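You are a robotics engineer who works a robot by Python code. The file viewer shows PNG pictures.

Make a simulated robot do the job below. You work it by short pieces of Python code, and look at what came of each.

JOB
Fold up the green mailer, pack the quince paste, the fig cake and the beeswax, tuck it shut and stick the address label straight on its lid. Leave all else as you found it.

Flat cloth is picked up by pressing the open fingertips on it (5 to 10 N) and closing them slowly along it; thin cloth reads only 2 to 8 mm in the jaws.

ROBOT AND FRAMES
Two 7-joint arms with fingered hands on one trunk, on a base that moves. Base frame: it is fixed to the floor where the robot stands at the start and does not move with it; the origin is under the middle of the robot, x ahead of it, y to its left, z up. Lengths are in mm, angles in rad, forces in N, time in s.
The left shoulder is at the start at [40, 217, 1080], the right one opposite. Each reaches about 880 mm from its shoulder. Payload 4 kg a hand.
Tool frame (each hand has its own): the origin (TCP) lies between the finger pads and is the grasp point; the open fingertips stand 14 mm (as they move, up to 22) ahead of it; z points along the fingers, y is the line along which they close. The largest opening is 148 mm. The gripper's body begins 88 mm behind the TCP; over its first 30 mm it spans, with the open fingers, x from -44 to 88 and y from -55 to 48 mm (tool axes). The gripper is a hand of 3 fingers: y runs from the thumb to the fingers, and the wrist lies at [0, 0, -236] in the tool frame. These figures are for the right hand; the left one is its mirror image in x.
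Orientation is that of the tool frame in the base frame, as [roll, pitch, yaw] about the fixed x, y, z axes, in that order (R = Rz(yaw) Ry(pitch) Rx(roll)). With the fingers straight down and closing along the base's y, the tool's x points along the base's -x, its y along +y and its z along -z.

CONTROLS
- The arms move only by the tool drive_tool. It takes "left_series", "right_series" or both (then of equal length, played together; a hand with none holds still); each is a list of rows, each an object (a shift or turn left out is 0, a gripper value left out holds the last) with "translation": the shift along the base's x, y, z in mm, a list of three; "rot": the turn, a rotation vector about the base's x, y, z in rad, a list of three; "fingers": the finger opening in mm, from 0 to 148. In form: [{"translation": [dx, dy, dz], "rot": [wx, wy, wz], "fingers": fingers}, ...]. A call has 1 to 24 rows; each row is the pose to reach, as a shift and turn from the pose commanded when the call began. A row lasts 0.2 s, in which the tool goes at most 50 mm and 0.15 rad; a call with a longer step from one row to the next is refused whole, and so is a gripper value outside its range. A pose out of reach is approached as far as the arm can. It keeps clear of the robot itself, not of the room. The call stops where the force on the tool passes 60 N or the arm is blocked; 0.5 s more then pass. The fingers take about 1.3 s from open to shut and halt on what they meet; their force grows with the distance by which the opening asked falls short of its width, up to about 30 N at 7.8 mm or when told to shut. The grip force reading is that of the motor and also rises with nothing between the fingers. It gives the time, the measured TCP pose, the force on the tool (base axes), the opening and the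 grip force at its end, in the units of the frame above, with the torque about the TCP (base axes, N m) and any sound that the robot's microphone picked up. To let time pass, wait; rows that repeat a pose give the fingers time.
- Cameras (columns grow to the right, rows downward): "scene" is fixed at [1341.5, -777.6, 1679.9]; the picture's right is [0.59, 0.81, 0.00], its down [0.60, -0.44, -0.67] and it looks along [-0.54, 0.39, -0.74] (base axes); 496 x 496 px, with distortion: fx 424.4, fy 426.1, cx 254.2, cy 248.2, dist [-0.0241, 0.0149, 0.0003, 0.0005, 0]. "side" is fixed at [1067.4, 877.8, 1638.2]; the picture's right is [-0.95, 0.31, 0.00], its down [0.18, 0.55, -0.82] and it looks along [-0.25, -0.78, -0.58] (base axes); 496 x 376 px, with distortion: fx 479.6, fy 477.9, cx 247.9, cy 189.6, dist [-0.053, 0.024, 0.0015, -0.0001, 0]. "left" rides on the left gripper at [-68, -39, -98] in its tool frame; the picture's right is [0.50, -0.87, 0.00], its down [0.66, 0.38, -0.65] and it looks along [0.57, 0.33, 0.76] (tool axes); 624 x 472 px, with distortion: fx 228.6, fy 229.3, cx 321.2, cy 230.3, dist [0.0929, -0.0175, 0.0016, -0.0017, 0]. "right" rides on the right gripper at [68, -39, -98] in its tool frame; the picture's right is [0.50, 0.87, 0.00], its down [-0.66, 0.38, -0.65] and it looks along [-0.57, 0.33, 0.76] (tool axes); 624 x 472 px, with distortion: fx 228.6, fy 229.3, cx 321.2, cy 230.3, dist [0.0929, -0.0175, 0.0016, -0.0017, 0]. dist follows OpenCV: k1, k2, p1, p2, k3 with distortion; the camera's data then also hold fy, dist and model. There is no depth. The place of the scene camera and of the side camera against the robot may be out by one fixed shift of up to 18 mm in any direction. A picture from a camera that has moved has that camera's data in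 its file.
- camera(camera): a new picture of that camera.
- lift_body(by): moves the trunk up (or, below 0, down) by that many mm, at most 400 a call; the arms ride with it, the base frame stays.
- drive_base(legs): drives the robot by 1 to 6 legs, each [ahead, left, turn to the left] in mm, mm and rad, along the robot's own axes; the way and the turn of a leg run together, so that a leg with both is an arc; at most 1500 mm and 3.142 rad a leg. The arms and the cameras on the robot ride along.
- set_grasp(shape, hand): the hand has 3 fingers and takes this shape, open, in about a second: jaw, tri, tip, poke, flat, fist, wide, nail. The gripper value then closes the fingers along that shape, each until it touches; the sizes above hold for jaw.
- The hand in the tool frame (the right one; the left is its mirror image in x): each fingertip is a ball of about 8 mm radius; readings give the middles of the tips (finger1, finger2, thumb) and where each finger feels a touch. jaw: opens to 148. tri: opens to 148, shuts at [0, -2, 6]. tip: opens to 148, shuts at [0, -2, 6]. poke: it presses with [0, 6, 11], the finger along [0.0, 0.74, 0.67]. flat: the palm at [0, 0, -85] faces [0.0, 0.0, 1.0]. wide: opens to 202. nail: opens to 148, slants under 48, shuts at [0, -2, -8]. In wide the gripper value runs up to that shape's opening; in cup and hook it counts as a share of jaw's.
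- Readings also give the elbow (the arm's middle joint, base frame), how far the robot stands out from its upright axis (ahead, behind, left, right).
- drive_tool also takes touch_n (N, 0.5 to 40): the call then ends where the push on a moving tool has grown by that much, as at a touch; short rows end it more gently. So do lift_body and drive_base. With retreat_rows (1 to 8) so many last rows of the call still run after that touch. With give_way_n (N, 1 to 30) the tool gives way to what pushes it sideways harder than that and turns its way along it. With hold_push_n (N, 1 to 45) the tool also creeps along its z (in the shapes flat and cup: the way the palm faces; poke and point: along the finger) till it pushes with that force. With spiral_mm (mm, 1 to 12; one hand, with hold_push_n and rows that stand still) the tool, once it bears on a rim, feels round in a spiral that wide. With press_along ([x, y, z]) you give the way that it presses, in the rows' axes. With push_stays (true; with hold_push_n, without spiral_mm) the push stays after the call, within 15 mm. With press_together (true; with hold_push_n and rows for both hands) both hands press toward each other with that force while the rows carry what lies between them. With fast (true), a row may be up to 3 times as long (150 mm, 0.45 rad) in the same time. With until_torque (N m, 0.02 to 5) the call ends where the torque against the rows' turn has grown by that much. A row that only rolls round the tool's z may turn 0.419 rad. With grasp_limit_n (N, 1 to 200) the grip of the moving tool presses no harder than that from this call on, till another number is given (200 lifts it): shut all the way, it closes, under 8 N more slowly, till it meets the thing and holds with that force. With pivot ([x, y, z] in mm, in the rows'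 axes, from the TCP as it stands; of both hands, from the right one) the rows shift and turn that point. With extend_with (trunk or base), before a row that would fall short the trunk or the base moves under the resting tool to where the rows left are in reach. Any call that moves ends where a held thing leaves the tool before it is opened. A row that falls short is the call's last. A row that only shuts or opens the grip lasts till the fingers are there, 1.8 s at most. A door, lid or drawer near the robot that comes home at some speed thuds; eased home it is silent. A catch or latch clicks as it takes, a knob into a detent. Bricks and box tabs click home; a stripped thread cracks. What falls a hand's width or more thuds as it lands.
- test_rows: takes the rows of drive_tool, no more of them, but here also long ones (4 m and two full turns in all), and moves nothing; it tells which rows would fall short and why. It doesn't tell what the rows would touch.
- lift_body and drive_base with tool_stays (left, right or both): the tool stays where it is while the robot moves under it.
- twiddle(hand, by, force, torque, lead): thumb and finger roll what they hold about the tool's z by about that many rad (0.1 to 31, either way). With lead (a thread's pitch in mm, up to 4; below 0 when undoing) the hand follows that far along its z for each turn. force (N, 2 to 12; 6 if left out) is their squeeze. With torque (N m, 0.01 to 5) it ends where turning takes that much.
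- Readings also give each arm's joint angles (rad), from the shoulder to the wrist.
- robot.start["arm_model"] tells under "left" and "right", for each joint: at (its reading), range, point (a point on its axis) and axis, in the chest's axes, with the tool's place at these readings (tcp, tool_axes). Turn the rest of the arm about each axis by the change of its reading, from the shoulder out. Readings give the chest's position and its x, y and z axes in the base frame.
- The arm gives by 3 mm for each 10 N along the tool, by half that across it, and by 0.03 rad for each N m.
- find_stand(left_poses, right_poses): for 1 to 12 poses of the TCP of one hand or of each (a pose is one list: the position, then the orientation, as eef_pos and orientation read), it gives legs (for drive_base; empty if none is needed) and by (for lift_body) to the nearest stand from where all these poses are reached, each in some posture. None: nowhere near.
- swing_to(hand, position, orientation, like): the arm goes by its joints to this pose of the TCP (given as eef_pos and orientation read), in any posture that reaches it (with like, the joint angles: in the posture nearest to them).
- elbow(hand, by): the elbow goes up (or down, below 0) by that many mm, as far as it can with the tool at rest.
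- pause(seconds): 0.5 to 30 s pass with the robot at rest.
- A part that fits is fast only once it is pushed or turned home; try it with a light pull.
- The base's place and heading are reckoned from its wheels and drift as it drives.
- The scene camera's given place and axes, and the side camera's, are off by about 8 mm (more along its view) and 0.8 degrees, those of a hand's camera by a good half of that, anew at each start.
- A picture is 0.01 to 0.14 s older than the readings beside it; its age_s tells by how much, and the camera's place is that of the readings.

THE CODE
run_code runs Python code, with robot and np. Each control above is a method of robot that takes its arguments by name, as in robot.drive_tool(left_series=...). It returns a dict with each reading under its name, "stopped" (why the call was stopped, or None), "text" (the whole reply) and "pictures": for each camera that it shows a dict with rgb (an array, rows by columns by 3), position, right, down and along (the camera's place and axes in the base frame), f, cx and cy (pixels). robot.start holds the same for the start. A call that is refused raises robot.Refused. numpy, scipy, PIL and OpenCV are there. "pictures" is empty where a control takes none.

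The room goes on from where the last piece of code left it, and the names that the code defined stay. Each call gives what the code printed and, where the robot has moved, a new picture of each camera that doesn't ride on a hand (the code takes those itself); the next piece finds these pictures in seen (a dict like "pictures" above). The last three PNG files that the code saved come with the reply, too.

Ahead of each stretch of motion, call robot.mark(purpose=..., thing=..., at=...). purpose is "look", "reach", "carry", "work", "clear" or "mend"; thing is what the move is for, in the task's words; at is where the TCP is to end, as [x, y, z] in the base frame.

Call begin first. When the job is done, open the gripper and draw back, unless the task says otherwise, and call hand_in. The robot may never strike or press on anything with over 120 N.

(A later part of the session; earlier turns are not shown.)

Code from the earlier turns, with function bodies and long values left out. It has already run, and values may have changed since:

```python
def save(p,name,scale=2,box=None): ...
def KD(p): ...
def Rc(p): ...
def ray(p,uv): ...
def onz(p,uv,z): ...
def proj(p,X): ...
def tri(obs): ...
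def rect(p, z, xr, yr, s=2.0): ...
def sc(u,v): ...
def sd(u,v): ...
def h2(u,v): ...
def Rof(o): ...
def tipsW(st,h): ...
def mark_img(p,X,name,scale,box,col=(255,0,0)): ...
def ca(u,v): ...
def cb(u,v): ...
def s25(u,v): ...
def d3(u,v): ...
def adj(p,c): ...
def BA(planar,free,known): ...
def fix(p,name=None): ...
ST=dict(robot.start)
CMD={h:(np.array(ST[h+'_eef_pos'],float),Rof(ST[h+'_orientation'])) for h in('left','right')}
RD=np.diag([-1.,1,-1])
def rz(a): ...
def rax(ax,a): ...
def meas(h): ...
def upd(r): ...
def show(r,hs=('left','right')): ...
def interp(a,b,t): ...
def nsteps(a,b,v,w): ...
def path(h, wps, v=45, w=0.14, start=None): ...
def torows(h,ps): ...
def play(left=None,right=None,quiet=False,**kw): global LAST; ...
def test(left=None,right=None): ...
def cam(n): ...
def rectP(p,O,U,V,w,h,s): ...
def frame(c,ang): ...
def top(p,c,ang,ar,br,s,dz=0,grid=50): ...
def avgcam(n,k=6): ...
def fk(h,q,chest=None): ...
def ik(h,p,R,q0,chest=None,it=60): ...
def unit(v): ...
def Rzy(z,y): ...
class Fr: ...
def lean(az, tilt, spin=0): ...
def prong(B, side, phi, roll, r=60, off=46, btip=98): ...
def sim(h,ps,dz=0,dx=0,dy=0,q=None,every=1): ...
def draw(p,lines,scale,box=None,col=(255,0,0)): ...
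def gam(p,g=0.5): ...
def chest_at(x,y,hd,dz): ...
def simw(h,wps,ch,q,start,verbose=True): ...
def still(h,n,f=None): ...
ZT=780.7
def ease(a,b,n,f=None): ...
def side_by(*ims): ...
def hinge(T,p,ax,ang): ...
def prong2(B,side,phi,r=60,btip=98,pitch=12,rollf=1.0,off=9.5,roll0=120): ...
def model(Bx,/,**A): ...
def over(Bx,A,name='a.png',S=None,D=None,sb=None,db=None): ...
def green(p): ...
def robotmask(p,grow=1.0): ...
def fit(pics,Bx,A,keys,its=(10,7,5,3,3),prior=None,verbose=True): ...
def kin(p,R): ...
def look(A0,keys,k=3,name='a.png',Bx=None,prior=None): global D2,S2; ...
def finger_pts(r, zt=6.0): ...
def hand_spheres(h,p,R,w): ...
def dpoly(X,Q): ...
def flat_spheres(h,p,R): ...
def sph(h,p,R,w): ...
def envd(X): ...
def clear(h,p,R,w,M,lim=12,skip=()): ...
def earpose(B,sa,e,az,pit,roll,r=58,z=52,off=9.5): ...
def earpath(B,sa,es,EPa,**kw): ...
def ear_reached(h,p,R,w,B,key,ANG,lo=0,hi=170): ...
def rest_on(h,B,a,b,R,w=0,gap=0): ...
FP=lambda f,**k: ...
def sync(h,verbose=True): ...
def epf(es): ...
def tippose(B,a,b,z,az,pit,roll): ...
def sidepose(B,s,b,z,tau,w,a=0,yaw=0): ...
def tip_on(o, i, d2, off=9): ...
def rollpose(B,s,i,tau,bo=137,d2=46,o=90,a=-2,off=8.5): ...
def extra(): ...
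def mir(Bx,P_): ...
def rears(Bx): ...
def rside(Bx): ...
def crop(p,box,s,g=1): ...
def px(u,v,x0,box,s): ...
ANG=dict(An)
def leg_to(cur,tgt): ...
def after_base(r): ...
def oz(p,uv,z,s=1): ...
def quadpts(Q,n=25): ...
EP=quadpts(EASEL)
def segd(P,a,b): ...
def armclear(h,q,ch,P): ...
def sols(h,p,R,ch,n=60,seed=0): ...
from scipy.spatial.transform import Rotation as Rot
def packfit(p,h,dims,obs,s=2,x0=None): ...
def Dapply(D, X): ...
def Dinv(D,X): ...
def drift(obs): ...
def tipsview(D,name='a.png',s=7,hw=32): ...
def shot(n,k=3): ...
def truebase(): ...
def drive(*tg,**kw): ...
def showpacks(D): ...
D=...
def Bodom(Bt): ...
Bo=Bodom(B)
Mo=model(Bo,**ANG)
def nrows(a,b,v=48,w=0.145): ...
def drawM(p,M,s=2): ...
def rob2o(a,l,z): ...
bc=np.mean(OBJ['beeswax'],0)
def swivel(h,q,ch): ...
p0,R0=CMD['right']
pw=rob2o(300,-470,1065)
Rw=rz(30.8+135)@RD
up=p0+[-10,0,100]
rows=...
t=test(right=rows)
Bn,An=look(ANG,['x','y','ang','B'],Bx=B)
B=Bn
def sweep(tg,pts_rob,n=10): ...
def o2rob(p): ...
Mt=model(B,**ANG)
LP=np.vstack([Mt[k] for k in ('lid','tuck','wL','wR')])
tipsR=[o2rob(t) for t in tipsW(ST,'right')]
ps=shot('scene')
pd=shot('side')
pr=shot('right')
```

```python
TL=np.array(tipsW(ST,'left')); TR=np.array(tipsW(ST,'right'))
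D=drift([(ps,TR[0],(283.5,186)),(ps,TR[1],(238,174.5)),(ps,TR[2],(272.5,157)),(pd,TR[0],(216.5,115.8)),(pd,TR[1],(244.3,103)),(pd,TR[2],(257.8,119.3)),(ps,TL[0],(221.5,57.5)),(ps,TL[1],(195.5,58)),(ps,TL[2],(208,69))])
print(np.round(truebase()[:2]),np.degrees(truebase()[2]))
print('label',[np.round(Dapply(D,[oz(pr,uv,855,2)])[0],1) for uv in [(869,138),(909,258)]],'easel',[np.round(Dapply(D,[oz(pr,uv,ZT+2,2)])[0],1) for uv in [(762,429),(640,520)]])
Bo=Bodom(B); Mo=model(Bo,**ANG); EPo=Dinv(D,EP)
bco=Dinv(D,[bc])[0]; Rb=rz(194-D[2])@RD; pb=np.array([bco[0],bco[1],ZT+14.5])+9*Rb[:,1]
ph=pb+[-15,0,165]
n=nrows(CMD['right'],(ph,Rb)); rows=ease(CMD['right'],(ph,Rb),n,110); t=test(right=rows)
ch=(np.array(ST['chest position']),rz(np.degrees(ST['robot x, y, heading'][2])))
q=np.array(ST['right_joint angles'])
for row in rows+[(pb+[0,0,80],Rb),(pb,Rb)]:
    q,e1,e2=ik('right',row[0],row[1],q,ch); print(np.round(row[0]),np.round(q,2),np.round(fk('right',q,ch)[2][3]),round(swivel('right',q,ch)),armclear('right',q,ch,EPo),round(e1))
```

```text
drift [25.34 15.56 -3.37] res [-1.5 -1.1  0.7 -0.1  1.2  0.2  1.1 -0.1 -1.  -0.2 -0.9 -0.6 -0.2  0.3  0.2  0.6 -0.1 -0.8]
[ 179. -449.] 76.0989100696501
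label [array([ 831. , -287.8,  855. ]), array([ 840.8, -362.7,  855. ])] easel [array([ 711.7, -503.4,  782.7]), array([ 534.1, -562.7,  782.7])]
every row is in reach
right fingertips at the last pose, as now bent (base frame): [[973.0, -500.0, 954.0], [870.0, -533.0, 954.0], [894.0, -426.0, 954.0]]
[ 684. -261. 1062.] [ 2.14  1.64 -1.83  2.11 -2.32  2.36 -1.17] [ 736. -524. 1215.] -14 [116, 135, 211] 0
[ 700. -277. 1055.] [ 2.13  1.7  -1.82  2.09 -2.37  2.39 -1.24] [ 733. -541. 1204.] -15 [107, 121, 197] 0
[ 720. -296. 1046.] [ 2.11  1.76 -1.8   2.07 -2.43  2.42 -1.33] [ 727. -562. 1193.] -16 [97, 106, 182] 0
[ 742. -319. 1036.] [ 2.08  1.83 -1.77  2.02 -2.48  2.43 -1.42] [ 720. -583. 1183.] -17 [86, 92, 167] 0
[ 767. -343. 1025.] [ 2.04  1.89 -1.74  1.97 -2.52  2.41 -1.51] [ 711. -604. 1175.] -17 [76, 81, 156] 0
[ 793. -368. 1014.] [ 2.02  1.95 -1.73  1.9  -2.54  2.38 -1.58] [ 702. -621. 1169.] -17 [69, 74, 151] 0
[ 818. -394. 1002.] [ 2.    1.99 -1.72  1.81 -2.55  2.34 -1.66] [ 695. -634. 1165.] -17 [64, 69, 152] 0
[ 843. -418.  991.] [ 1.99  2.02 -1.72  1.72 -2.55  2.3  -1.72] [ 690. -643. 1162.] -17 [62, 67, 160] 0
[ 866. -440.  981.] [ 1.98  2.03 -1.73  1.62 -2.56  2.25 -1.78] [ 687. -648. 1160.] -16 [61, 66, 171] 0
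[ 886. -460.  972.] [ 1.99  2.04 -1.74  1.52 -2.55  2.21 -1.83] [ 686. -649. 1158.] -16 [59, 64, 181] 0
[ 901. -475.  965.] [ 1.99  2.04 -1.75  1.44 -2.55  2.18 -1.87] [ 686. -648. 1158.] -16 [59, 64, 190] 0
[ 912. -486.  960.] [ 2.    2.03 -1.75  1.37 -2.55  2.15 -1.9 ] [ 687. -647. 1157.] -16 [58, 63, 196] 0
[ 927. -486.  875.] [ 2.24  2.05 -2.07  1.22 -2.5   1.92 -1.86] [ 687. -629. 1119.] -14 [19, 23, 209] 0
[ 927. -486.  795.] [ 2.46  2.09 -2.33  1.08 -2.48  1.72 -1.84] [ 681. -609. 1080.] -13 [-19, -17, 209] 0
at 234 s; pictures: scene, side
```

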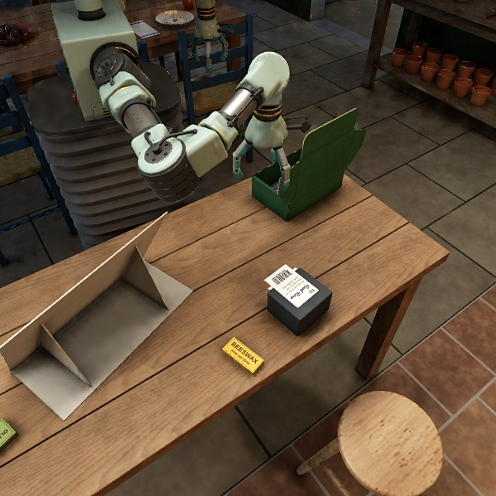

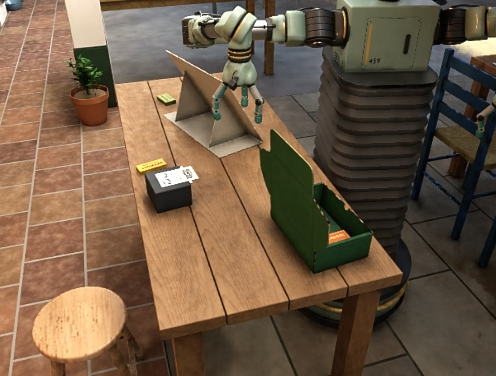

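```python
robot.mark(purpose='reach',thing='beeswax',at=[float(x) for x in pb])
r=robot.elbow(hand='right',by=170); upd(r); print(r['text'][:300] if r['stopped'] else '',ST['right_elbow'],ST['right_joint angles'],ST['right_eef_pos'],ST['time_s'])
q=np.array(ST['right_joint angles']); print(swivel('right',q,ch))
sync('right')
rows=ease(CMD['right'],(ph,Rb),n,110); t=test(right=rows)
if 'short' not in t['text']:
    r=play(right=rows); extra(); q=np.array(ST['right_joint angles']); ch=(np.array(ST['chest position']),ch[1])
    print(ST['right_elbow'],q,swivel('right',q,ch))
    for row in [(pb+[0,0,80],Rb),(pb,Rb)]:
        q,e1,e2=ik('right',row[0],row[1],q,ch); print(np.round(row[0]),np.round(q,2),np.round(fk('right',q,ch)[2][3]),round(swivel('right',q,ch)),armclear('right',q,ch,EPo),round(e1))
    pr=shot('right'); save(pr,'l.png',2)
```

```text
[708.3, -524.0, 1366.3] [0.22, 1.997, -0.297, 2.129, -1.7, 1.555, -0.84] [673.2, -250.5, 1067.1] 237.4
20.230473369630374
right commanded minus measured [ 0.9 -0.5 -0.5]
every row is in reach
right fingertips at the last pose, as now bent (base frame): [[974.0, -500.0, 954.0], [870.0, -533.0, 954.0], [893.0, -426.0, 954.0]]
t 240.3 stopped: None
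  right pos [910.3, -487.7, 959.7] ori [-3.141, 0.006, 0.305] F [0.3, -0.5, 0.1] T [-0.01, -0.04, -0.01] w 108.7 g 0.1
[]
[692.1, -612.0, 1325.1] [ 0.724  2.042 -1.445  1.388 -1.367  1.223 -1.604] 41.91646343843022
[ 927. -486.  875.] [ 0.81  1.85 -1.66  1.22 -1.29  1.07 -1.61] [ 717. -585. 1267.] 47 [158, 151, 209] 0
[ 927. -486.  795.] [ 0.89  1.68 -1.95  1.08 -1.04  0.88 -1.69] [ 731. -550. 1219.] 59 [119, 117, 209] 0
at 240 s; pictures: scene, side, l.png
```

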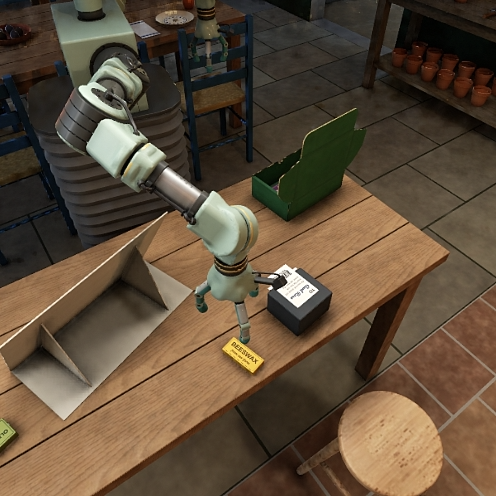

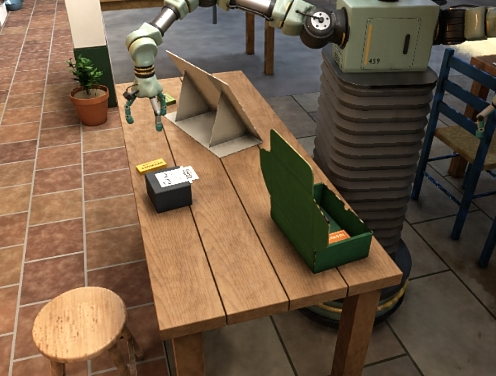

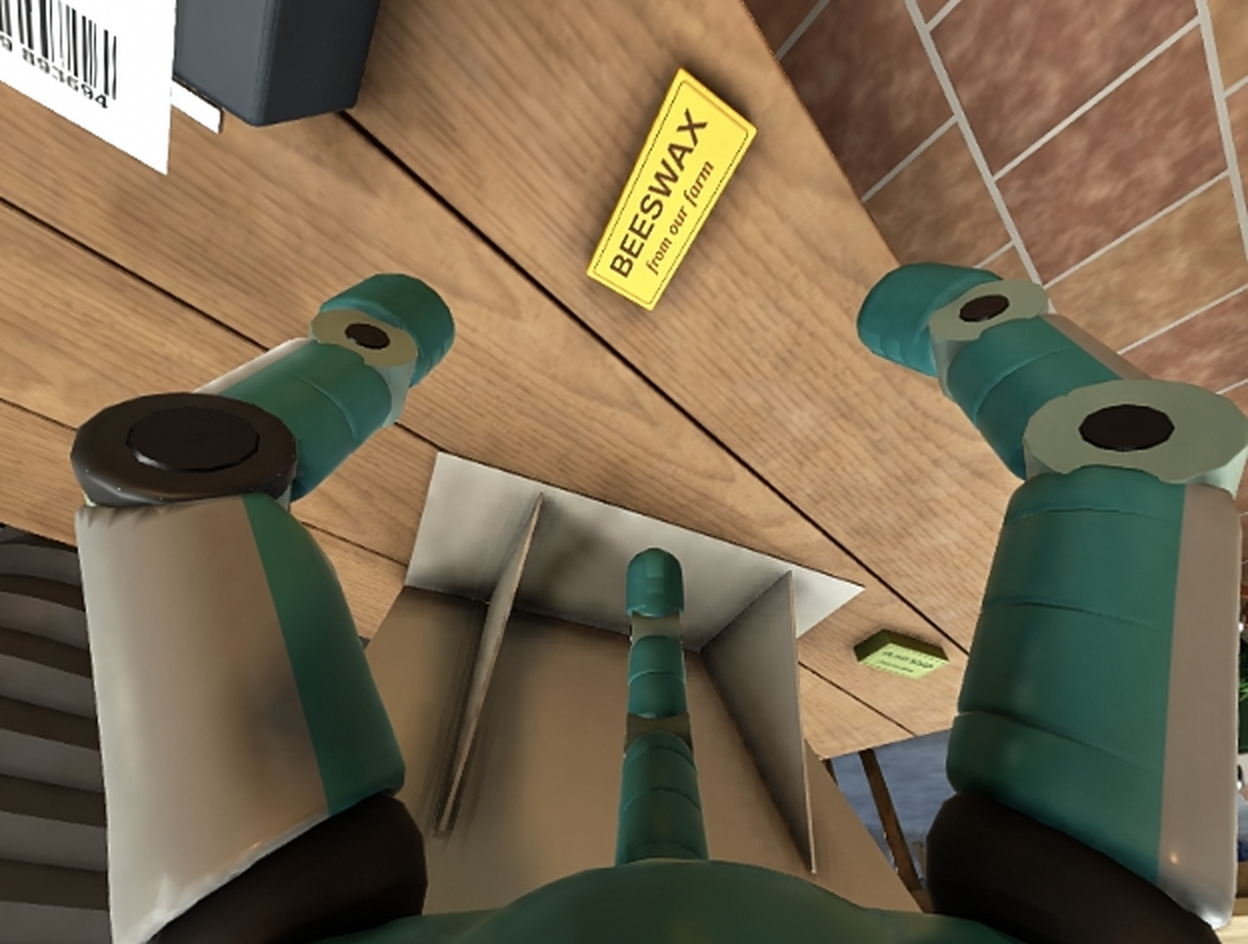

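```python
U=[(681,67),(756,128),(650,310),(586,271)]
for h in (10,13,16):
    P=np.array([oz(pr,uv,ZT+h,2) for uv in U])
    print(h,np.round(P[:,:2],1).tolist(),np.linalg.norm(P-np.roll(P,1,0),axis=1).round(1),P.mean(0).round(1),np.degrees(np.arctan2(*((P[0]+P[1]-P[2]-P[3])[[1,0]]))).round(1))
print('expected',bco, 'label corner',Dapply(D,[oz(pr,(166,174),855,2)]), 'easel',Dapply(D,[oz(pr,(439,452),ZT+2,2)]))
ps=shot('scene',6); pd=shot('side',6)
side_by(crop(ps,(215,330,275,385),11),crop(pd,(125,145,180,190),13)).save('a.png')
```

```text
10 [[966.4, -445.4], [978.2, -484.5], [886.4, -512.4], [875.3, -472.0]] [94.9 40.8 96.  41.9] [ 926.6 -478.5  790.7] 16.6
13 [[966.3, -445.2], [978.0, -483.8], [887.2, -511.4], [876.3, -471.5]] [93.8 40.3 94.9 41.4] [ 927.  -478.   793.7] 16.6
16 [[966.3, -445.0], [977.8, -483.2], [888.1, -510.4], [877.3, -471.0]] [92.7 39.9 93.8 40.9] [ 927.4 -477.4  796.7] 16.6
expected [ 924.341 -477.468  793.653] label corner [[ 842.365 -364.308  855.   ]] easel [[ 713.984 -503.073  782.7  ]]
at 240 s; pictures: a.png
```

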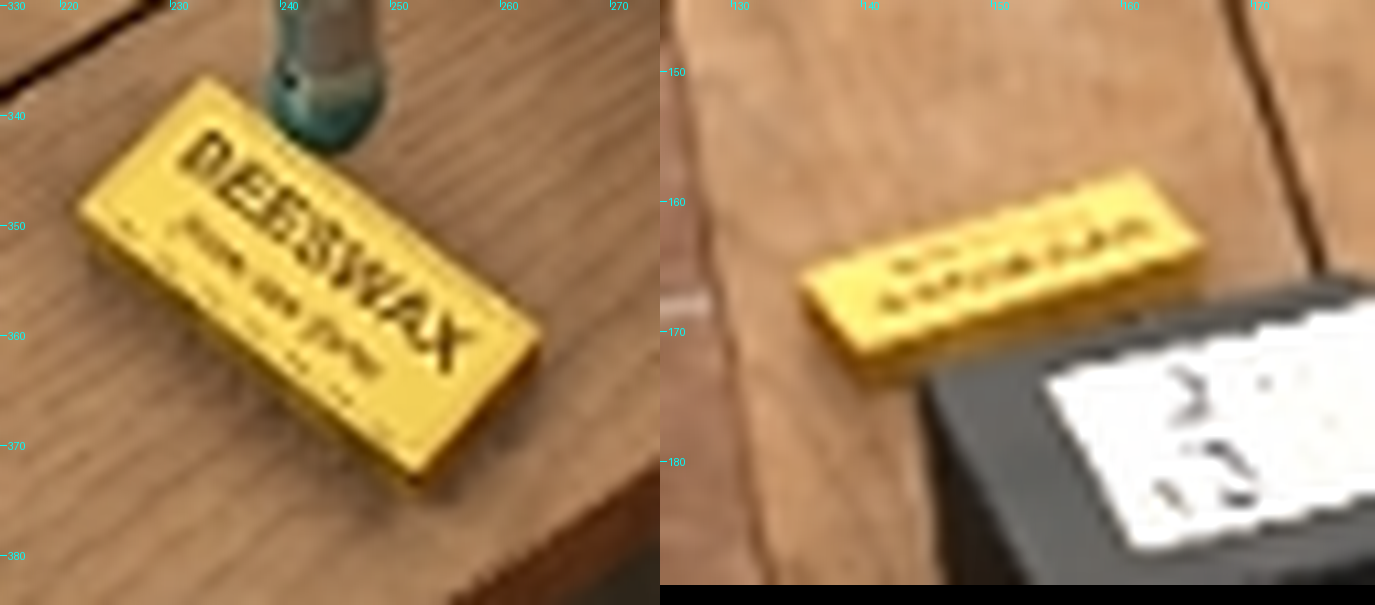

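```python
Rb=rz(196.6)@RD; pb=np.array([927,-478,ZT+14])+10*Rb[:,1]
rows=ease(CMD['right'],(pb+[0,0,9],Rb),7,104)
t=test(right=rows+[(pb,Rb,104)])
r=play(right=rows[:4]); print(ST['right_elbow']) if False else None
```

```text
every row is in reach
right fingertips at the last pose, as now bent (base frame): [[991.0, -503.0, 789.0], [887.0, -534.0, 788.0], [912.0, -427.0, 789.0]]
t 241.7 stopped: None
  right pos [921.9, -487.4, 867.4] ori [3.14, 0.004, 0.293] F [-1.4, 0.2, -0.3] T [0.0, -0.01, 0.0] w 102.7 g 0.1
at 242 s; pictures: scene, side
```

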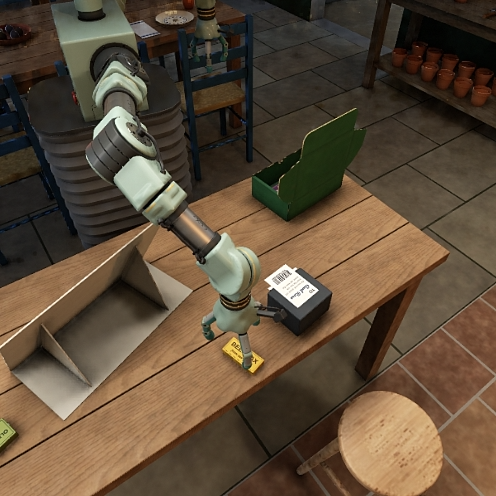

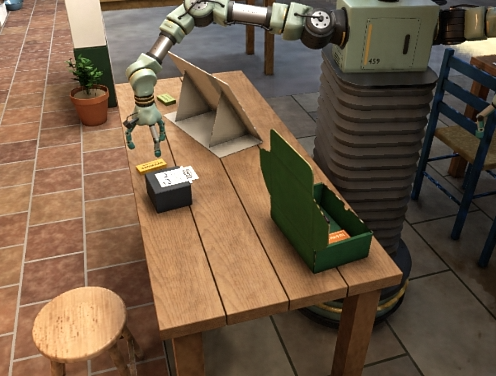

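```python
q=np.array(ST['right_joint angles']); print(ST['right_elbow'],swivel('right',q,ch))
if ST['right_elbow'][2]>1220:
    r=play(right=rows[4:])
    r=play(right=[(pb+[0,0,z],Rb,104) for z in (6,3,0,-3)],touch_n=2.5); extra(); print(ST['right_elbow'],ST['right_fingertips'])
    pr=shot('right'); save(pr,'l.png',2)
```

```text
[714.1, -585.1, 1270.0] 49.19840744521198
t 242.7 stopped: None
  right pos [929.3, -486.4, 804.2] ori [-3.141, 0.002, 0.295] F [0.2, 0.1, -0.1] T [-0.04, -0.02, -0.03] w 102.7 g 0.0
t 244.2 stopped: stopped in row 4 (right hand): the force on the tool changed by as much as was asked; the commanded pose now lies on the row's line, as far along as the tool got
  right pos [930.5, -488.3, 795.2] ori [3.14, 0.002, 0.295] F [0.1, -0.7, 0.8] T [0.01, 0.0, -0.01] w 104.1 g 0.0
["stopped in row 4 (right hand): the force on the tool changed by as much as was asked; the commanded pose now lies on the row's line, as far along as the tool got"]
[733.3, -549.1, 1221.7] [[52.0, 29.5, 6.1], [-52.3, 29.7, 6.0], [0.0, -59.5, 6.2]]
at 244 s; pictures: scene, side, l.png
```

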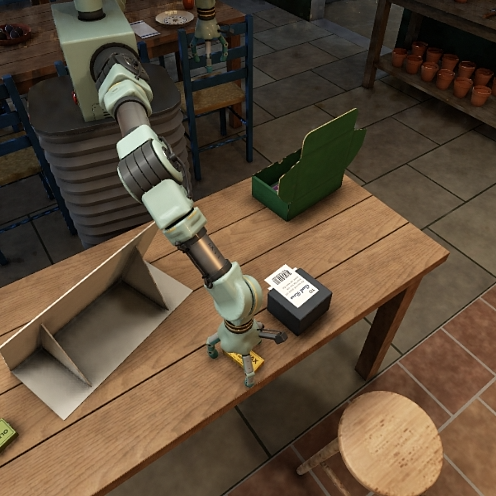

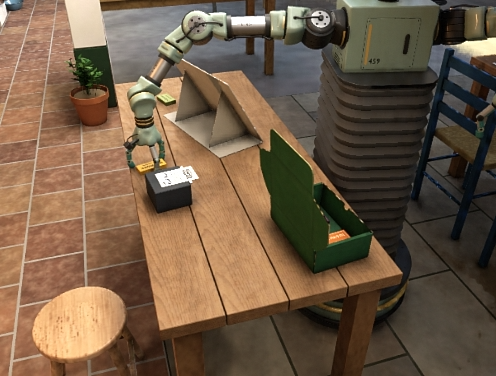

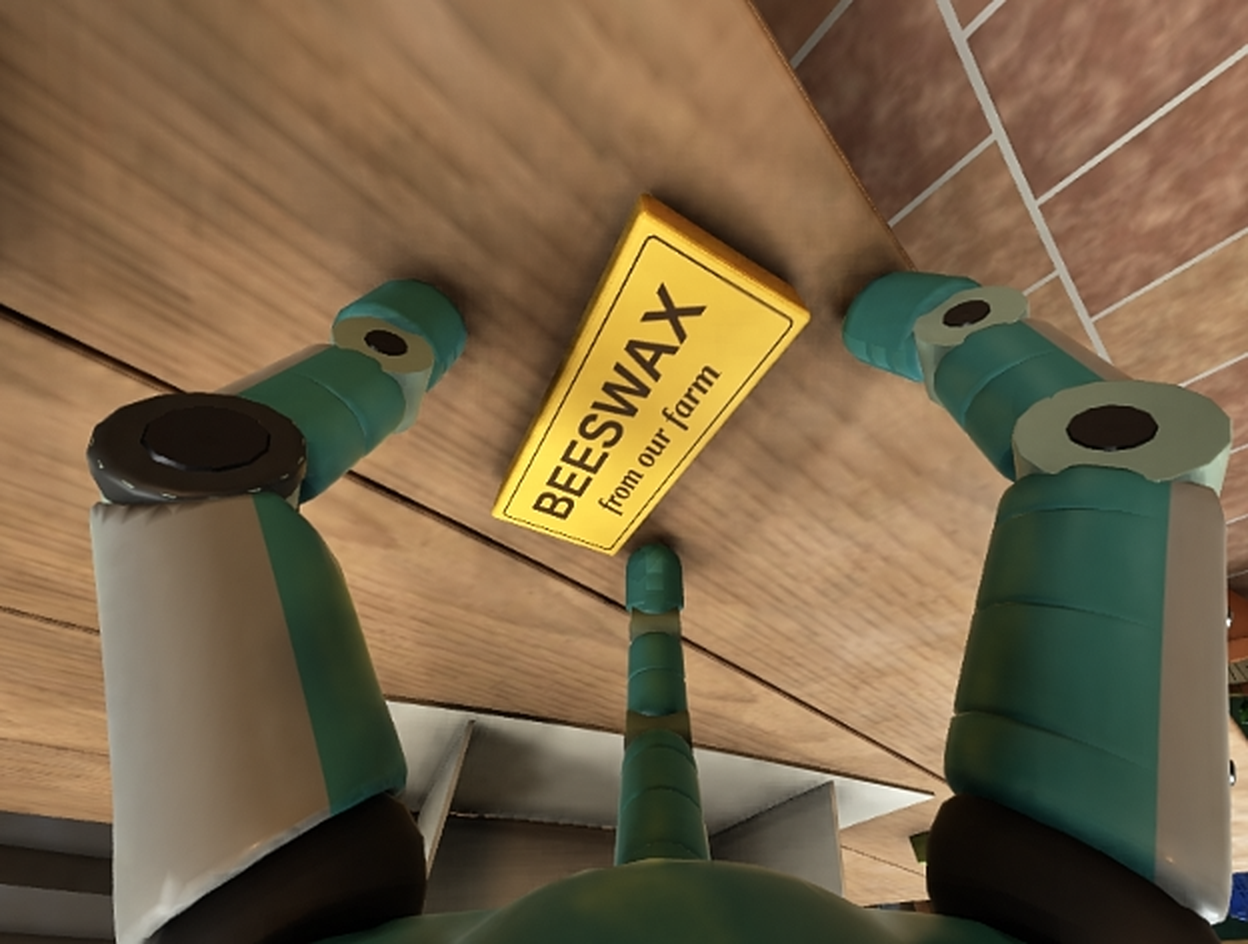

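```python
sync('right',False); p0,R0=CMD['right']
r=play(right=still('right',5,0),grasp_limit_n=8); print(ST['right_fingertips'])
prb=shot('right'); save(prb,'l.png',2)
```

```text
t 247.8 stopped: None
  right pos [930.6, -488.6, 795.3] ori [3.14, 0.002, 0.295] F [-0.1, -1.1, 0.3] T [0.01, -0.04, 0.01] w 50.3 g 8.5
  > right_touch: [[21.9, 9.3, 3.8], [-19.3, 9.3, 4.5], [-0.2, -32.8, 5.4]]
[[21.0, 14.8, 4.5], [-20.0, 14.1, 4.7], [0.1, -38.5, 6.0]]
at 248 s; pictures: scene, side, l.png
```

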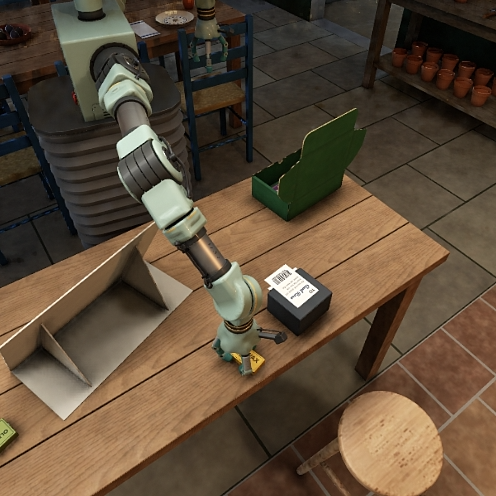

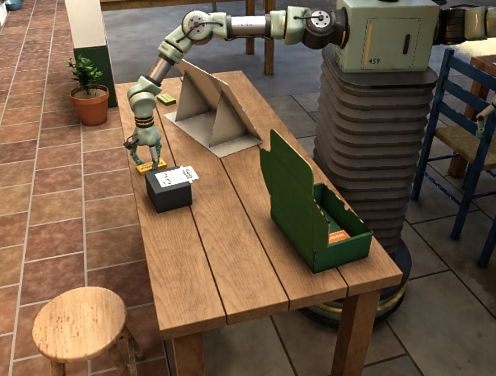

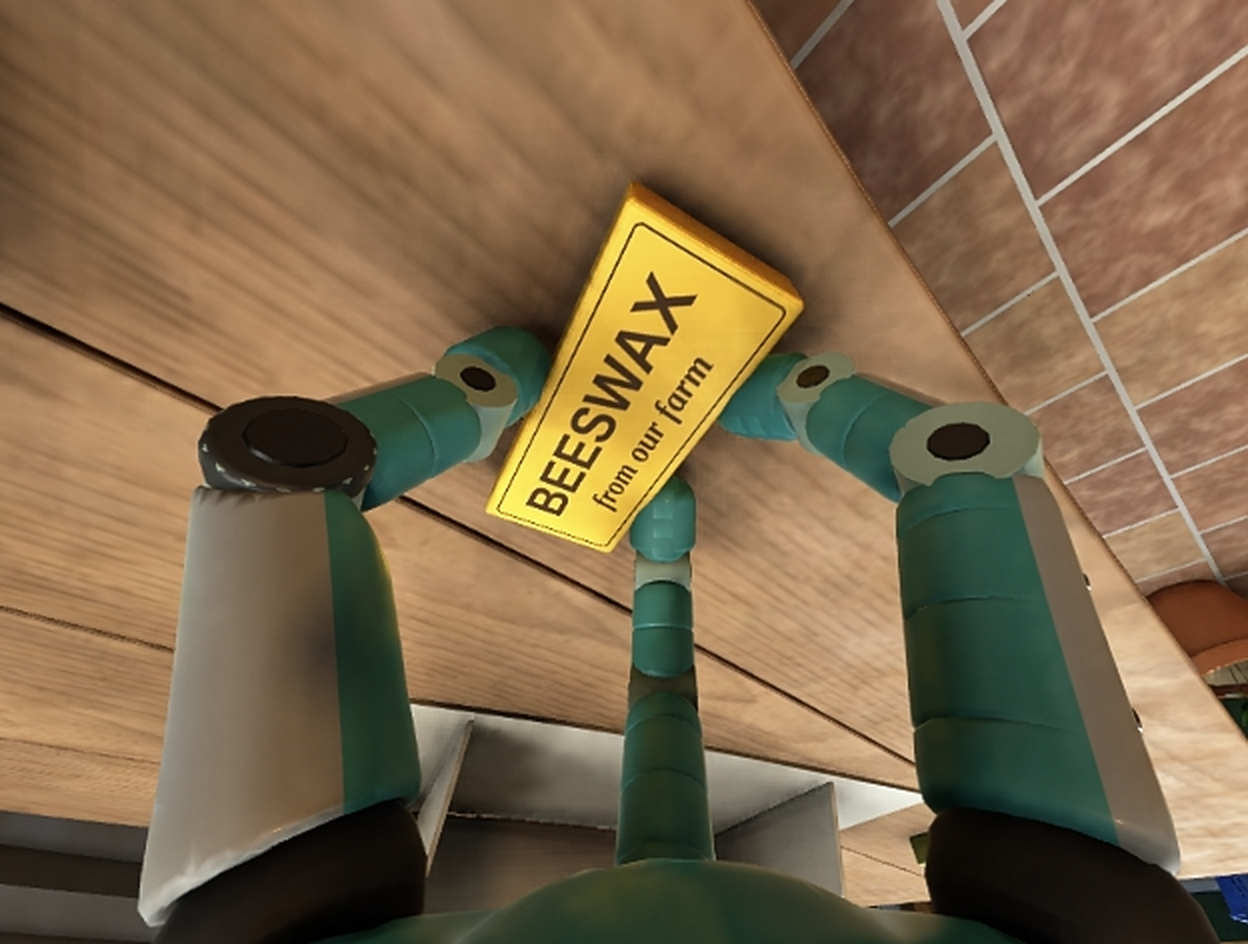

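```python
RbP=Bo.R@rax([0,1,0],-1.5)@rz(180)@RD; pbP=Bo.p(4,-66,0.85+16+15)
def spline(h,pts,Rs,f,v=42,start=None,e0=3,e1=3):
    from scipy.interpolate import PchipInterpolator, CubicSpline
    from scipy.spatial.transform import Slerp
    s0=start or CMD[h]; P=np.array([s0[0]]+list(pts)); RR=Rot.from_matrix([s0[1]]+list(Rs))
    seg=np.maximum(np.linalg.norm(np.diff(P,axis=0),axis=1),[(RR[i+1]*RR[i].inv()).magnitude()*v/0.125 for i in range(len(P)-1)])
    s=np.r_[0,np.cumsum(seg)]; cs=PchipInterpolator(s,P); sl=Slerp(s,RR)
    n=int(np.ceil(s[-1]/v+(e0+e1)/2)); w=np.ones(n)
    for i in range(e0): w[i]=min(w[i],(i+1)/(e0+1))
    for i in range(e1): w[-1-i]=min(w[-1-i],(i+1)/(e1+1))
    u=np.minimum(np.cumsum(w)/w.sum()*s[-1],s[-1])
    F=np.interp(u,s,f) if hasattr(f,'__len__') else [f]*n
    return [(cs(x),sl(x).as_matrix(),float(ff)) for x,ff in zip(u,F)]
robot.mark(purpose='carry',thing='beeswax',at=[float(x) for x in pbP])
r=play(right=path('right',[(p0+[0,0,6],R0,0,6),(p0+[0,0,25],R0,0,19),(p0+[-3,0,55],R0,0,30)])); print(ST['right_fingertips'])
ok=all(t is not None for t in r.get('right_touch',[None]))
W=Dinv(D,[[925,-500,905],[790,-400,935],[625,-300,935]])
rows=spline('right',[W[0],W[1],W[2],pbP+[-10,0,105]],[R0,R0,RbP,RbP],0)
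t=test(right=rows)
for row in rows: 
    c=clear('right',row[0],row[1],52,Mo,30)
    if c: print(np.round(row[0]),c)
print(ok,len(rows))
```

```text
t 249.2 stopped: None
  right pos [926.3, -487.7, 850.5] ori [3.14, 0.002, 0.295] F [-0.3, 0.3, -0.7] T [-0.02, -0.01, -0.01] w 51.1 g 7.5
  > right_touch: [[20.4, 8.3, 3.7], [-20.8, 8.1, 3.7], [-0.1, -33.7, 5.5]]
[[21.0, 14.8, 4.5], [-20.6, 14.9, 3.5], [-0.2, -39.5, 5.8]]
every row is in reach
right fingertips at the last pose, as now bent (base frame): [[541.0, -85.0, 915.0], [499.0, -91.0, 914.0], [513.0, -36.0, 912.0]]
[ 537. -187.  929.] {'tuck:cam': 29, 'wR:cam': 30}
[ 526. -145.  925.] {'lid:cam': 26, 'tuck:cam': 24}
[ 520. -111.  922.] {'lid:cam': 25, 'tuck:cam': 24}
[519. -87. 920.] {'lid:cam': 23, 'tuck:cam': 22}
[518. -75. 919.] {'lid:cam': 21, 'tuck:cam': 21}
True 19
at 249 s; pictures: scene, side
```

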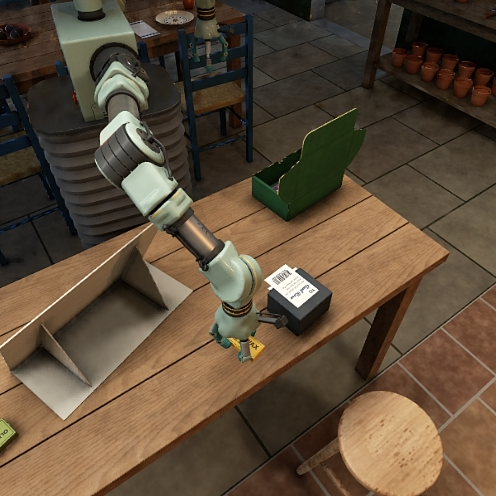

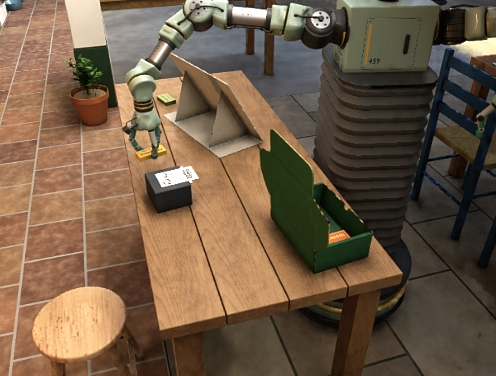

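```python
r=play(right=rows); extra(); print(ST['right_fingertips'],ST['right_elbow'],ST['right_joint angles'])
pr=shot('right'); drawM(pr,Mo).save('l.png')
```

```text
t 253.7 stopped: None
  right pos [517.9, -72.3, 916.9] ori [-3.139, -0.03, 0.137] F [-0.4, 0.4, -1.0] T [0.02, -0.03, 0.01] w 50.3 g 7.9
  > right_touch: [[18.7, 8.5, 3.1], [-18.7, 8.6, 4.1], [-0.3, -33.1, 6.1]]
[]
[[18.8, 15.3, 4.1], [-18.9, 15.2, 4.2], [0.1, -37.9, 5.5]] [685.7, -294.9, 1121.2] [1.105, 0.925, -1.136, 1.969, -2.583, 2.157, -0.106]
at 254 s; pictures: scene, side, l.png
```

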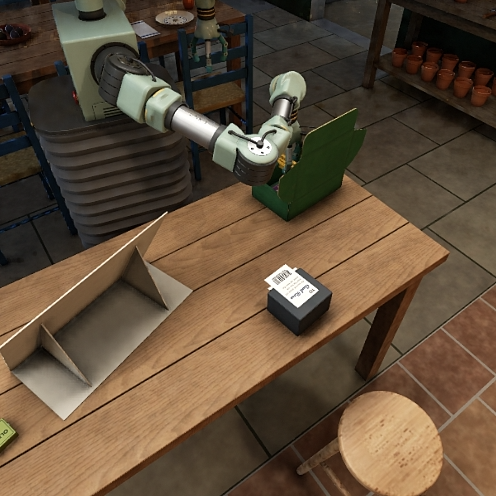

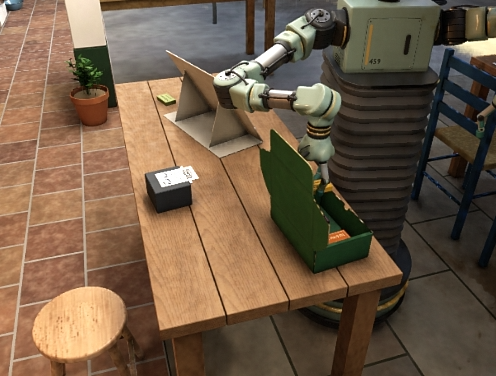

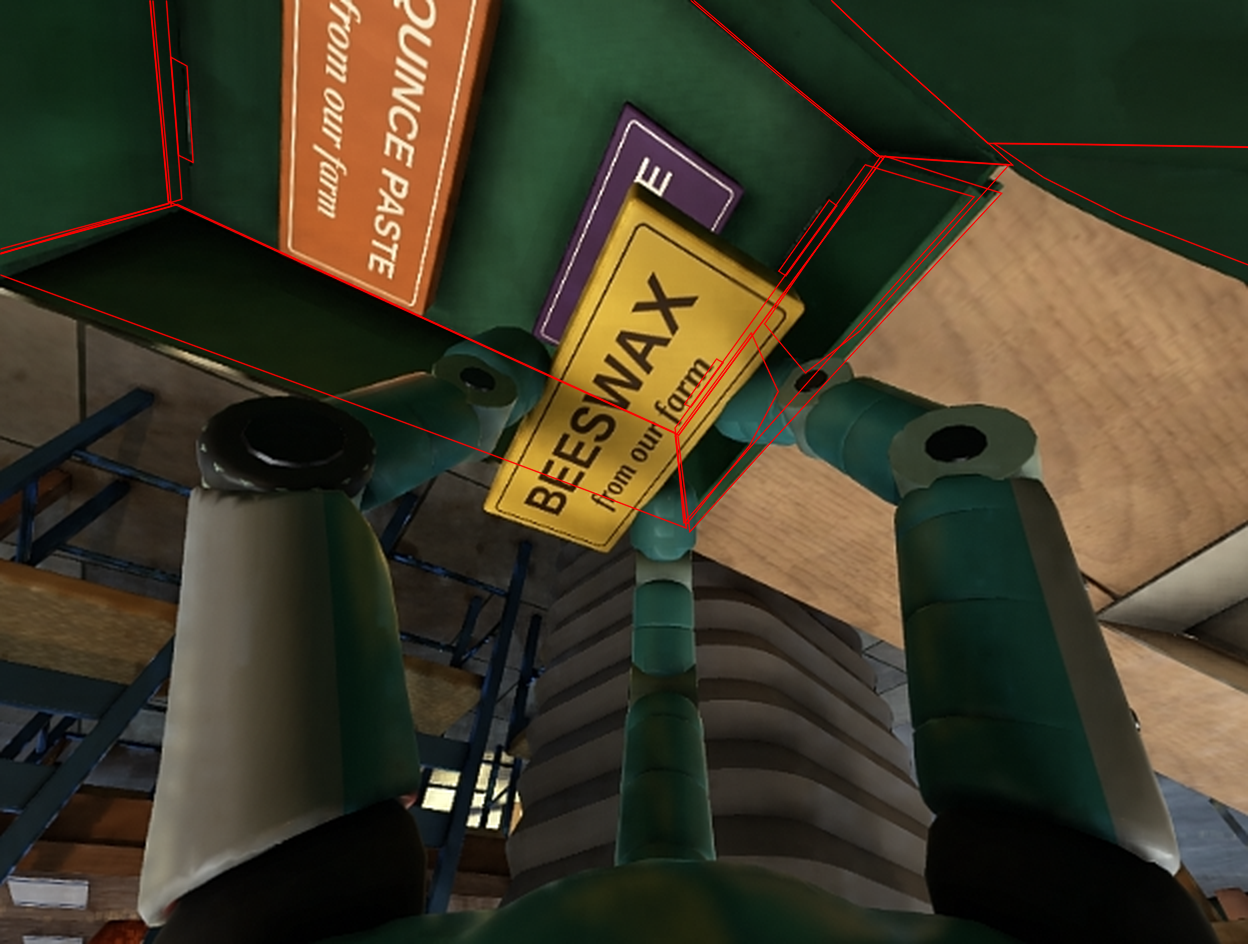

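```python
Pfig=np.array([Bo.loc(oz(pr,uv,ZT+18,2)) for uv in [(627,103),(742,192),(534,336)]]); print(np.round(Pfig,1),(Pfig[1]+Pfig[2])/2)
LPo=np.vstack([quadpts(np.array([Bo.p(86,-112,79),Bo.p(86,112,79),Bo.p(107,109,308),Bo.p(107,-109,308)])),quadpts(np.array([Bo.p(90,-112,120),Bo.p(92,-175,150),Bo.p(100,-184,232),Bo.p(100,-112,232)]))])
r=robot.elbow(hand='right',by=190); upd(r); print(ST['right_elbow'],ST['right_joint angles'],ST['right_eef_pos'],ST['time_s'],ST['right_fingertips'])
q=np.array(ST['right_joint angles']); ch=(np.array(ST['chest position']),ch[1]); print(swivel('right',q,ch))
for z in (70,35,0):
    q,e1,e2=ik('right',pbP+[0,0,z],RbP,q,ch); print(z,np.round(q,2),np.round(fk('right',q,ch)[2][3]),round(swivel('right',q,ch)),armclear('right',q,ch,LPo),round(e1))
```

```text
[[ 46.  -23.9  17. ]
 [ 44.5 -77.   17. ]
 [-53.2 -24.2  17. ]] [ -4.392 -50.611  17.   ]
[666.3, -258.1, 1304.1] [1.993, 0.801, -2.403, 1.97, -1.831, 1.176, 0.398] [519.0, -71.8, 919.0] 256.0 [[18.8, 15.3, 4.1], [-18.9, 15.2, 4.2], [0.1, -37.9, 5.5]]
32.80975288028215
70 [ 1.9   0.8  -2.42  1.92 -1.86  1.11  0.39] [ 665. -250. 1284.] 35 [186, 51, 39] 0
35 [ 1.81  0.78 -2.42  1.88 -1.9   1.05  0.44] [ 662. -240. 1262.] 36 [162, 34, 36] 0
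0 [ 1.72  0.76 -2.41  1.83 -1.94  0.99  0.48] [ 658. -230. 1238.] 37 [137, 22, 33] 0
at 256 s; pictures: scene, side
```

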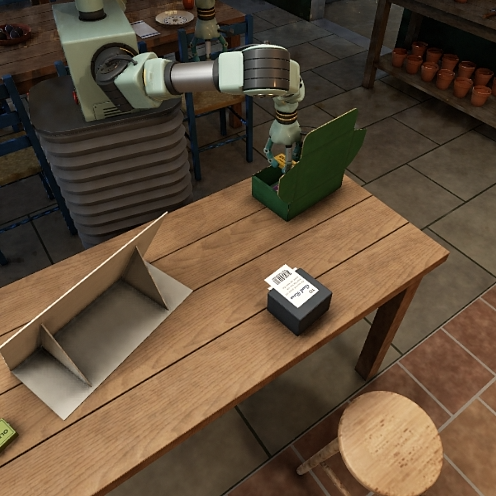

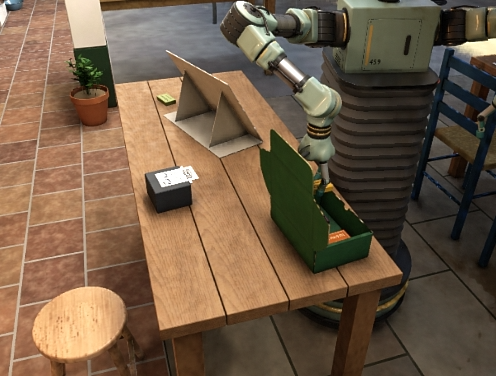

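```python
sync('right',False)
RbP=Bo.R@rax([0,1,0],-2.5)@rz(180)@RD; pbP=Bo.p(0,-66,0.85+16+15)
rows=ease(CMD['right'],(pbP+[0,0,9],RbP),6,0)
r=play(right=rows[:3]); q=np.array(ST['right_joint angles']); sw=swivel('right',q,ch); print(sw,armclear('right',q,ch,LPo))
if sw>24:
    r=play(right=rows[3:]); q=np.array(ST['right_joint angles']); print(swivel('right',q,ch),armclear('right',q,ch,LPo))
    r=play(right=[(pbP+[0,0,z],RbP,0) for z in (6,3,0,-3,-6)],touch_n=2); extra()
    print(Bo.loc(meas('right')[0]),ST['right_elbow'])
pr=shot('right'); drawM(pr,Mo).save('l.png')
```

```text
t 257.2 stopped: None
  right pos [521.2, -72.7, 872.5] ori [-3.139, -0.033, 0.136] F [-0.5, -0.6, -0.8] T [-0.02, -0.02, 0.01] w 50.3 g 7.8
  > right_touch: [[19.2, 8.7, 4.5], [-18.7, 9.5, 4.6], [-0.2, -33.2, 5.2]]
28.78434584859387 [171, 48, 45]
t 258.2 stopped: None
  right pos [523.3, -73.8, 822.5] ori [3.14, -0.04, 0.138] F [-0.9, 0.4, -0.7] T [-0.01, 0.03, 0.0] w 50.3 g 7.9
  > right_touch: [[19.3, 8.2, 3.5], [-19.7, 8.8, 4.8], [0.7, -33.1, 5.9]]
26.78240848963323 [136, 24, 40]
t 259.6 stopped: stopped in row 5 (right hand): the force on the tool changed by as much as was asked; the commanded pose now lies on the row's line, as far along as the tool got
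  right pos [523.2, -75.0, 816.2] ori [-3.14, -0.039, 0.136] F [0.2, 0.6, -0.1] T [0.07, 0.03, 0.01] w 50.5 g 7.6
  > right_touch: [[18.7, 9.3, 3.9], [-19.1, 9.2, 3.6], [0.4, -32.6, 5.8]]
["stopped in row 5 (right hand): the force on the tool changed by as much as was asked; the commanded pose now lies on the row's line, as far along as the tool got"]
[ -1.1   -65.773  34.5  ] [671.3, -247.5, 1210.2]
at 260 s; pictures: scene, side, l.png
```

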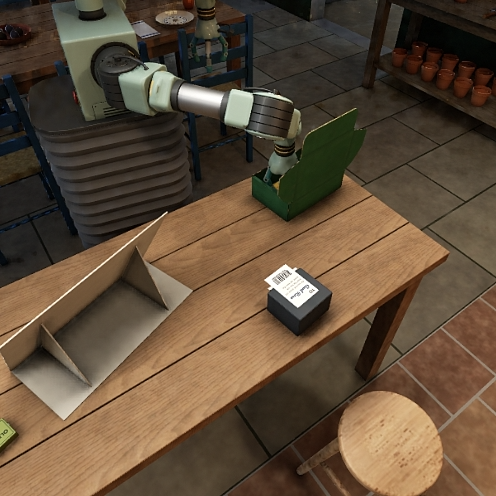

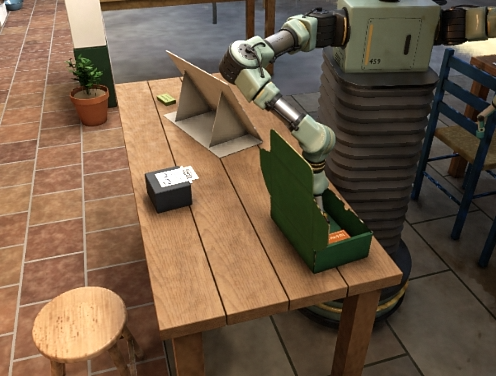

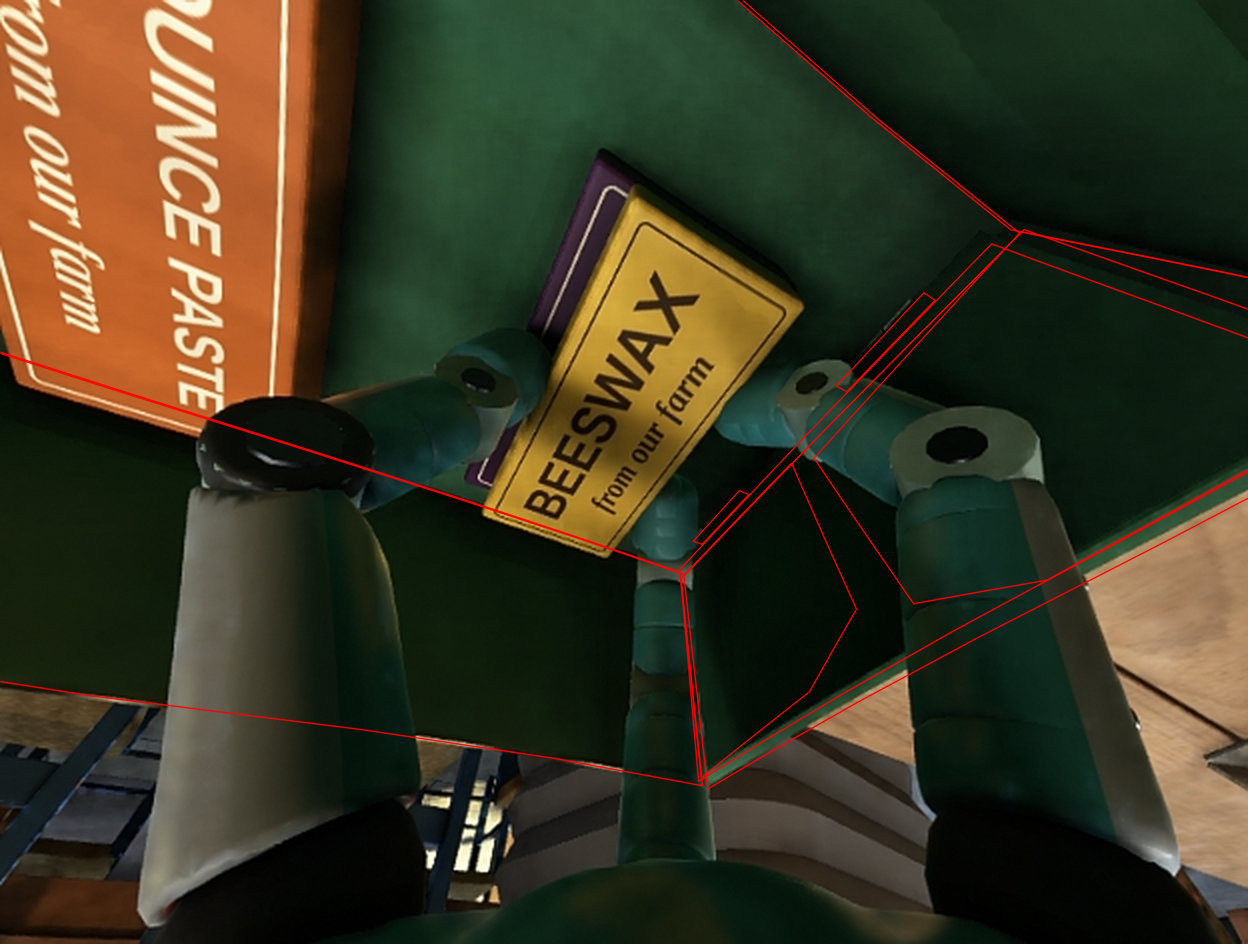

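```python
sync('right',False); p0,R0=CMD['right']
hd=np.degrees(ST['robot x, y, heading'][2])
pw=rob2o(440,-170,1000); Rw=rz(hd+45)@RD
robot.mark(purpose='clear',thing='beeswax',at=[float(x) for x in pw])
r=play(right=[(p0,R0,72)])
rows=spline('right',[p0+[-3,0,40],p0+[-14,0,100],pw],[R0,R0,Rw],72,v=35)
t=test(right=rows); print(pw,len(rows))
for row in rows:
    c=clear('right',row[0],row[1],72,Mo,12)
    if c: print(np.round(row[0]),c)
if 'short' not in t['text']:
    r=play(right=rows); extra(); print(ST['right_elbow'],ST['right_joint angles'])
pr=shot('right'); drawM(pr,Mo).save('l.png')
for c,H,P in sweep((118,-53,4.7),[o2rob(t) for t in tipsW(ST,'right')]+[o2rob(ST['right_elbow'])]):
    ext=231*abs(np.cos(H))+145*abs(np.sin(H))
    print(np.round(c),round(np.degrees(H)),'col',round(c[0]+ext),'easel',[round(np.linalg.norm(EP-p,axis=1).min()) for p in P],'lid',[round(np.linalg.norm(Dapply(D,LPo)-p,axis=1).min()) for p in P])
print(np.round(Bo.loc(Mo['wL']) if False else [Bo.loc(v) for v in Mo['wL']],1)); print(np.round([Bo.loc(v) for v in Mo['tuck']],1)); print(np.round([Bo.loc(v) for v in Mo['lid']],1))
```

```text
t 261.0 stopped: None
  right pos [523.3, -75.3, 816.3] ori [3.141, -0.041, 0.138] F [-0.5, -0.1, 0.0] T [-0.01, -0.01, 0.0] w 72.0 g 0.0
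every row is in reach
right fingertips at the last pose, as now bent (base frame): [[405.0, -107.0, 994.0], [362.0, -45.0, 994.0], [438.0, -39.0, 994.0]]
[ 401.453  -63.381 1000.   ] 15
[524. -75. 824.] {'lid:cam': 8}
[523. -75. 841.] {'lid:cam': 11}
t 264.6 stopped: None
  right pos [401.0, -63.5, 1000.7] ori [-3.139, -0.007, -0.964] F [-0.4, 0.4, -0.4] T [-0.03, 0.0, 0.01] w 72.0 g 0.0
[]
[629.4, -213.1, 1293.7] [1.866, 0.682, -1.888, 2.033, -1.909, 1.628, 1.597]
[ 179. -449.] 76 col 375 easel [460, 534, 508, 384] lid [220, 254, 179, 232]
[ 148. -413.] 68 col 369 easel [450, 525, 491, 359] lid [207, 231, 158, 250]
[ 123. -373.] 60 col 363 easel [439, 513, 473, 337] lid [194, 208, 138, 271]
[ 103. -330.] 52 col 359 easel [427, 500, 453, 319] lid [183, 187, 120, 294]
[  89. -284.] 44 col 356 easel [414, 484, 431, 305] lid [173, 167, 105, 318]
[  82. -237.] 36 col 354 easel [400, 467, 408, 296] lid [165, 148, 93, 342]
[  81. -190.] 28 col 353 easel [386, 448, 384, 294] lid [158, 132, 84, 365]
[  87. -143.] 21 col 354 easel [371, 428, 359, 297] lid [154, 118, 79, 385]
[ 99. -97.] 13 col 357 easel [357, 406, 335, 307] lid [151, 106, 76, 406]
[118. -53.] 5 col 360 easel [343, 384, 310, 321] lid [150, 97, 79, 426]
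[[ 86.8 112.   81.2]
 [ 87.2 128.   85.2]
 [ 88.3 145.   97.1]
 [ 92.8 184.  147.9]
 [ 97.8 184.  202.7]
 [100.  112.  227.6]
 [ 86.8 112.   81.2]]
[[ 100.5 -109.   233.6]
 [ 100.5  109.   233.6]
 [ 106.   109.   294.3]
 [ 107.1   96.   306.3]
 [ 107.1  -96.   306.3]
 [ 106.  -109.   294.3]
 [ 100.5 -109.   233.6]]
[[  86.6 -112.    78.7]
 [  86.6  112.    78.7]
 [ 100.5  112.   233.6]
 [ 100.5 -112.   233.6]
 [  86.6 -112.    78.7]]
at 265 s; pictures: scene, side, l.png
```

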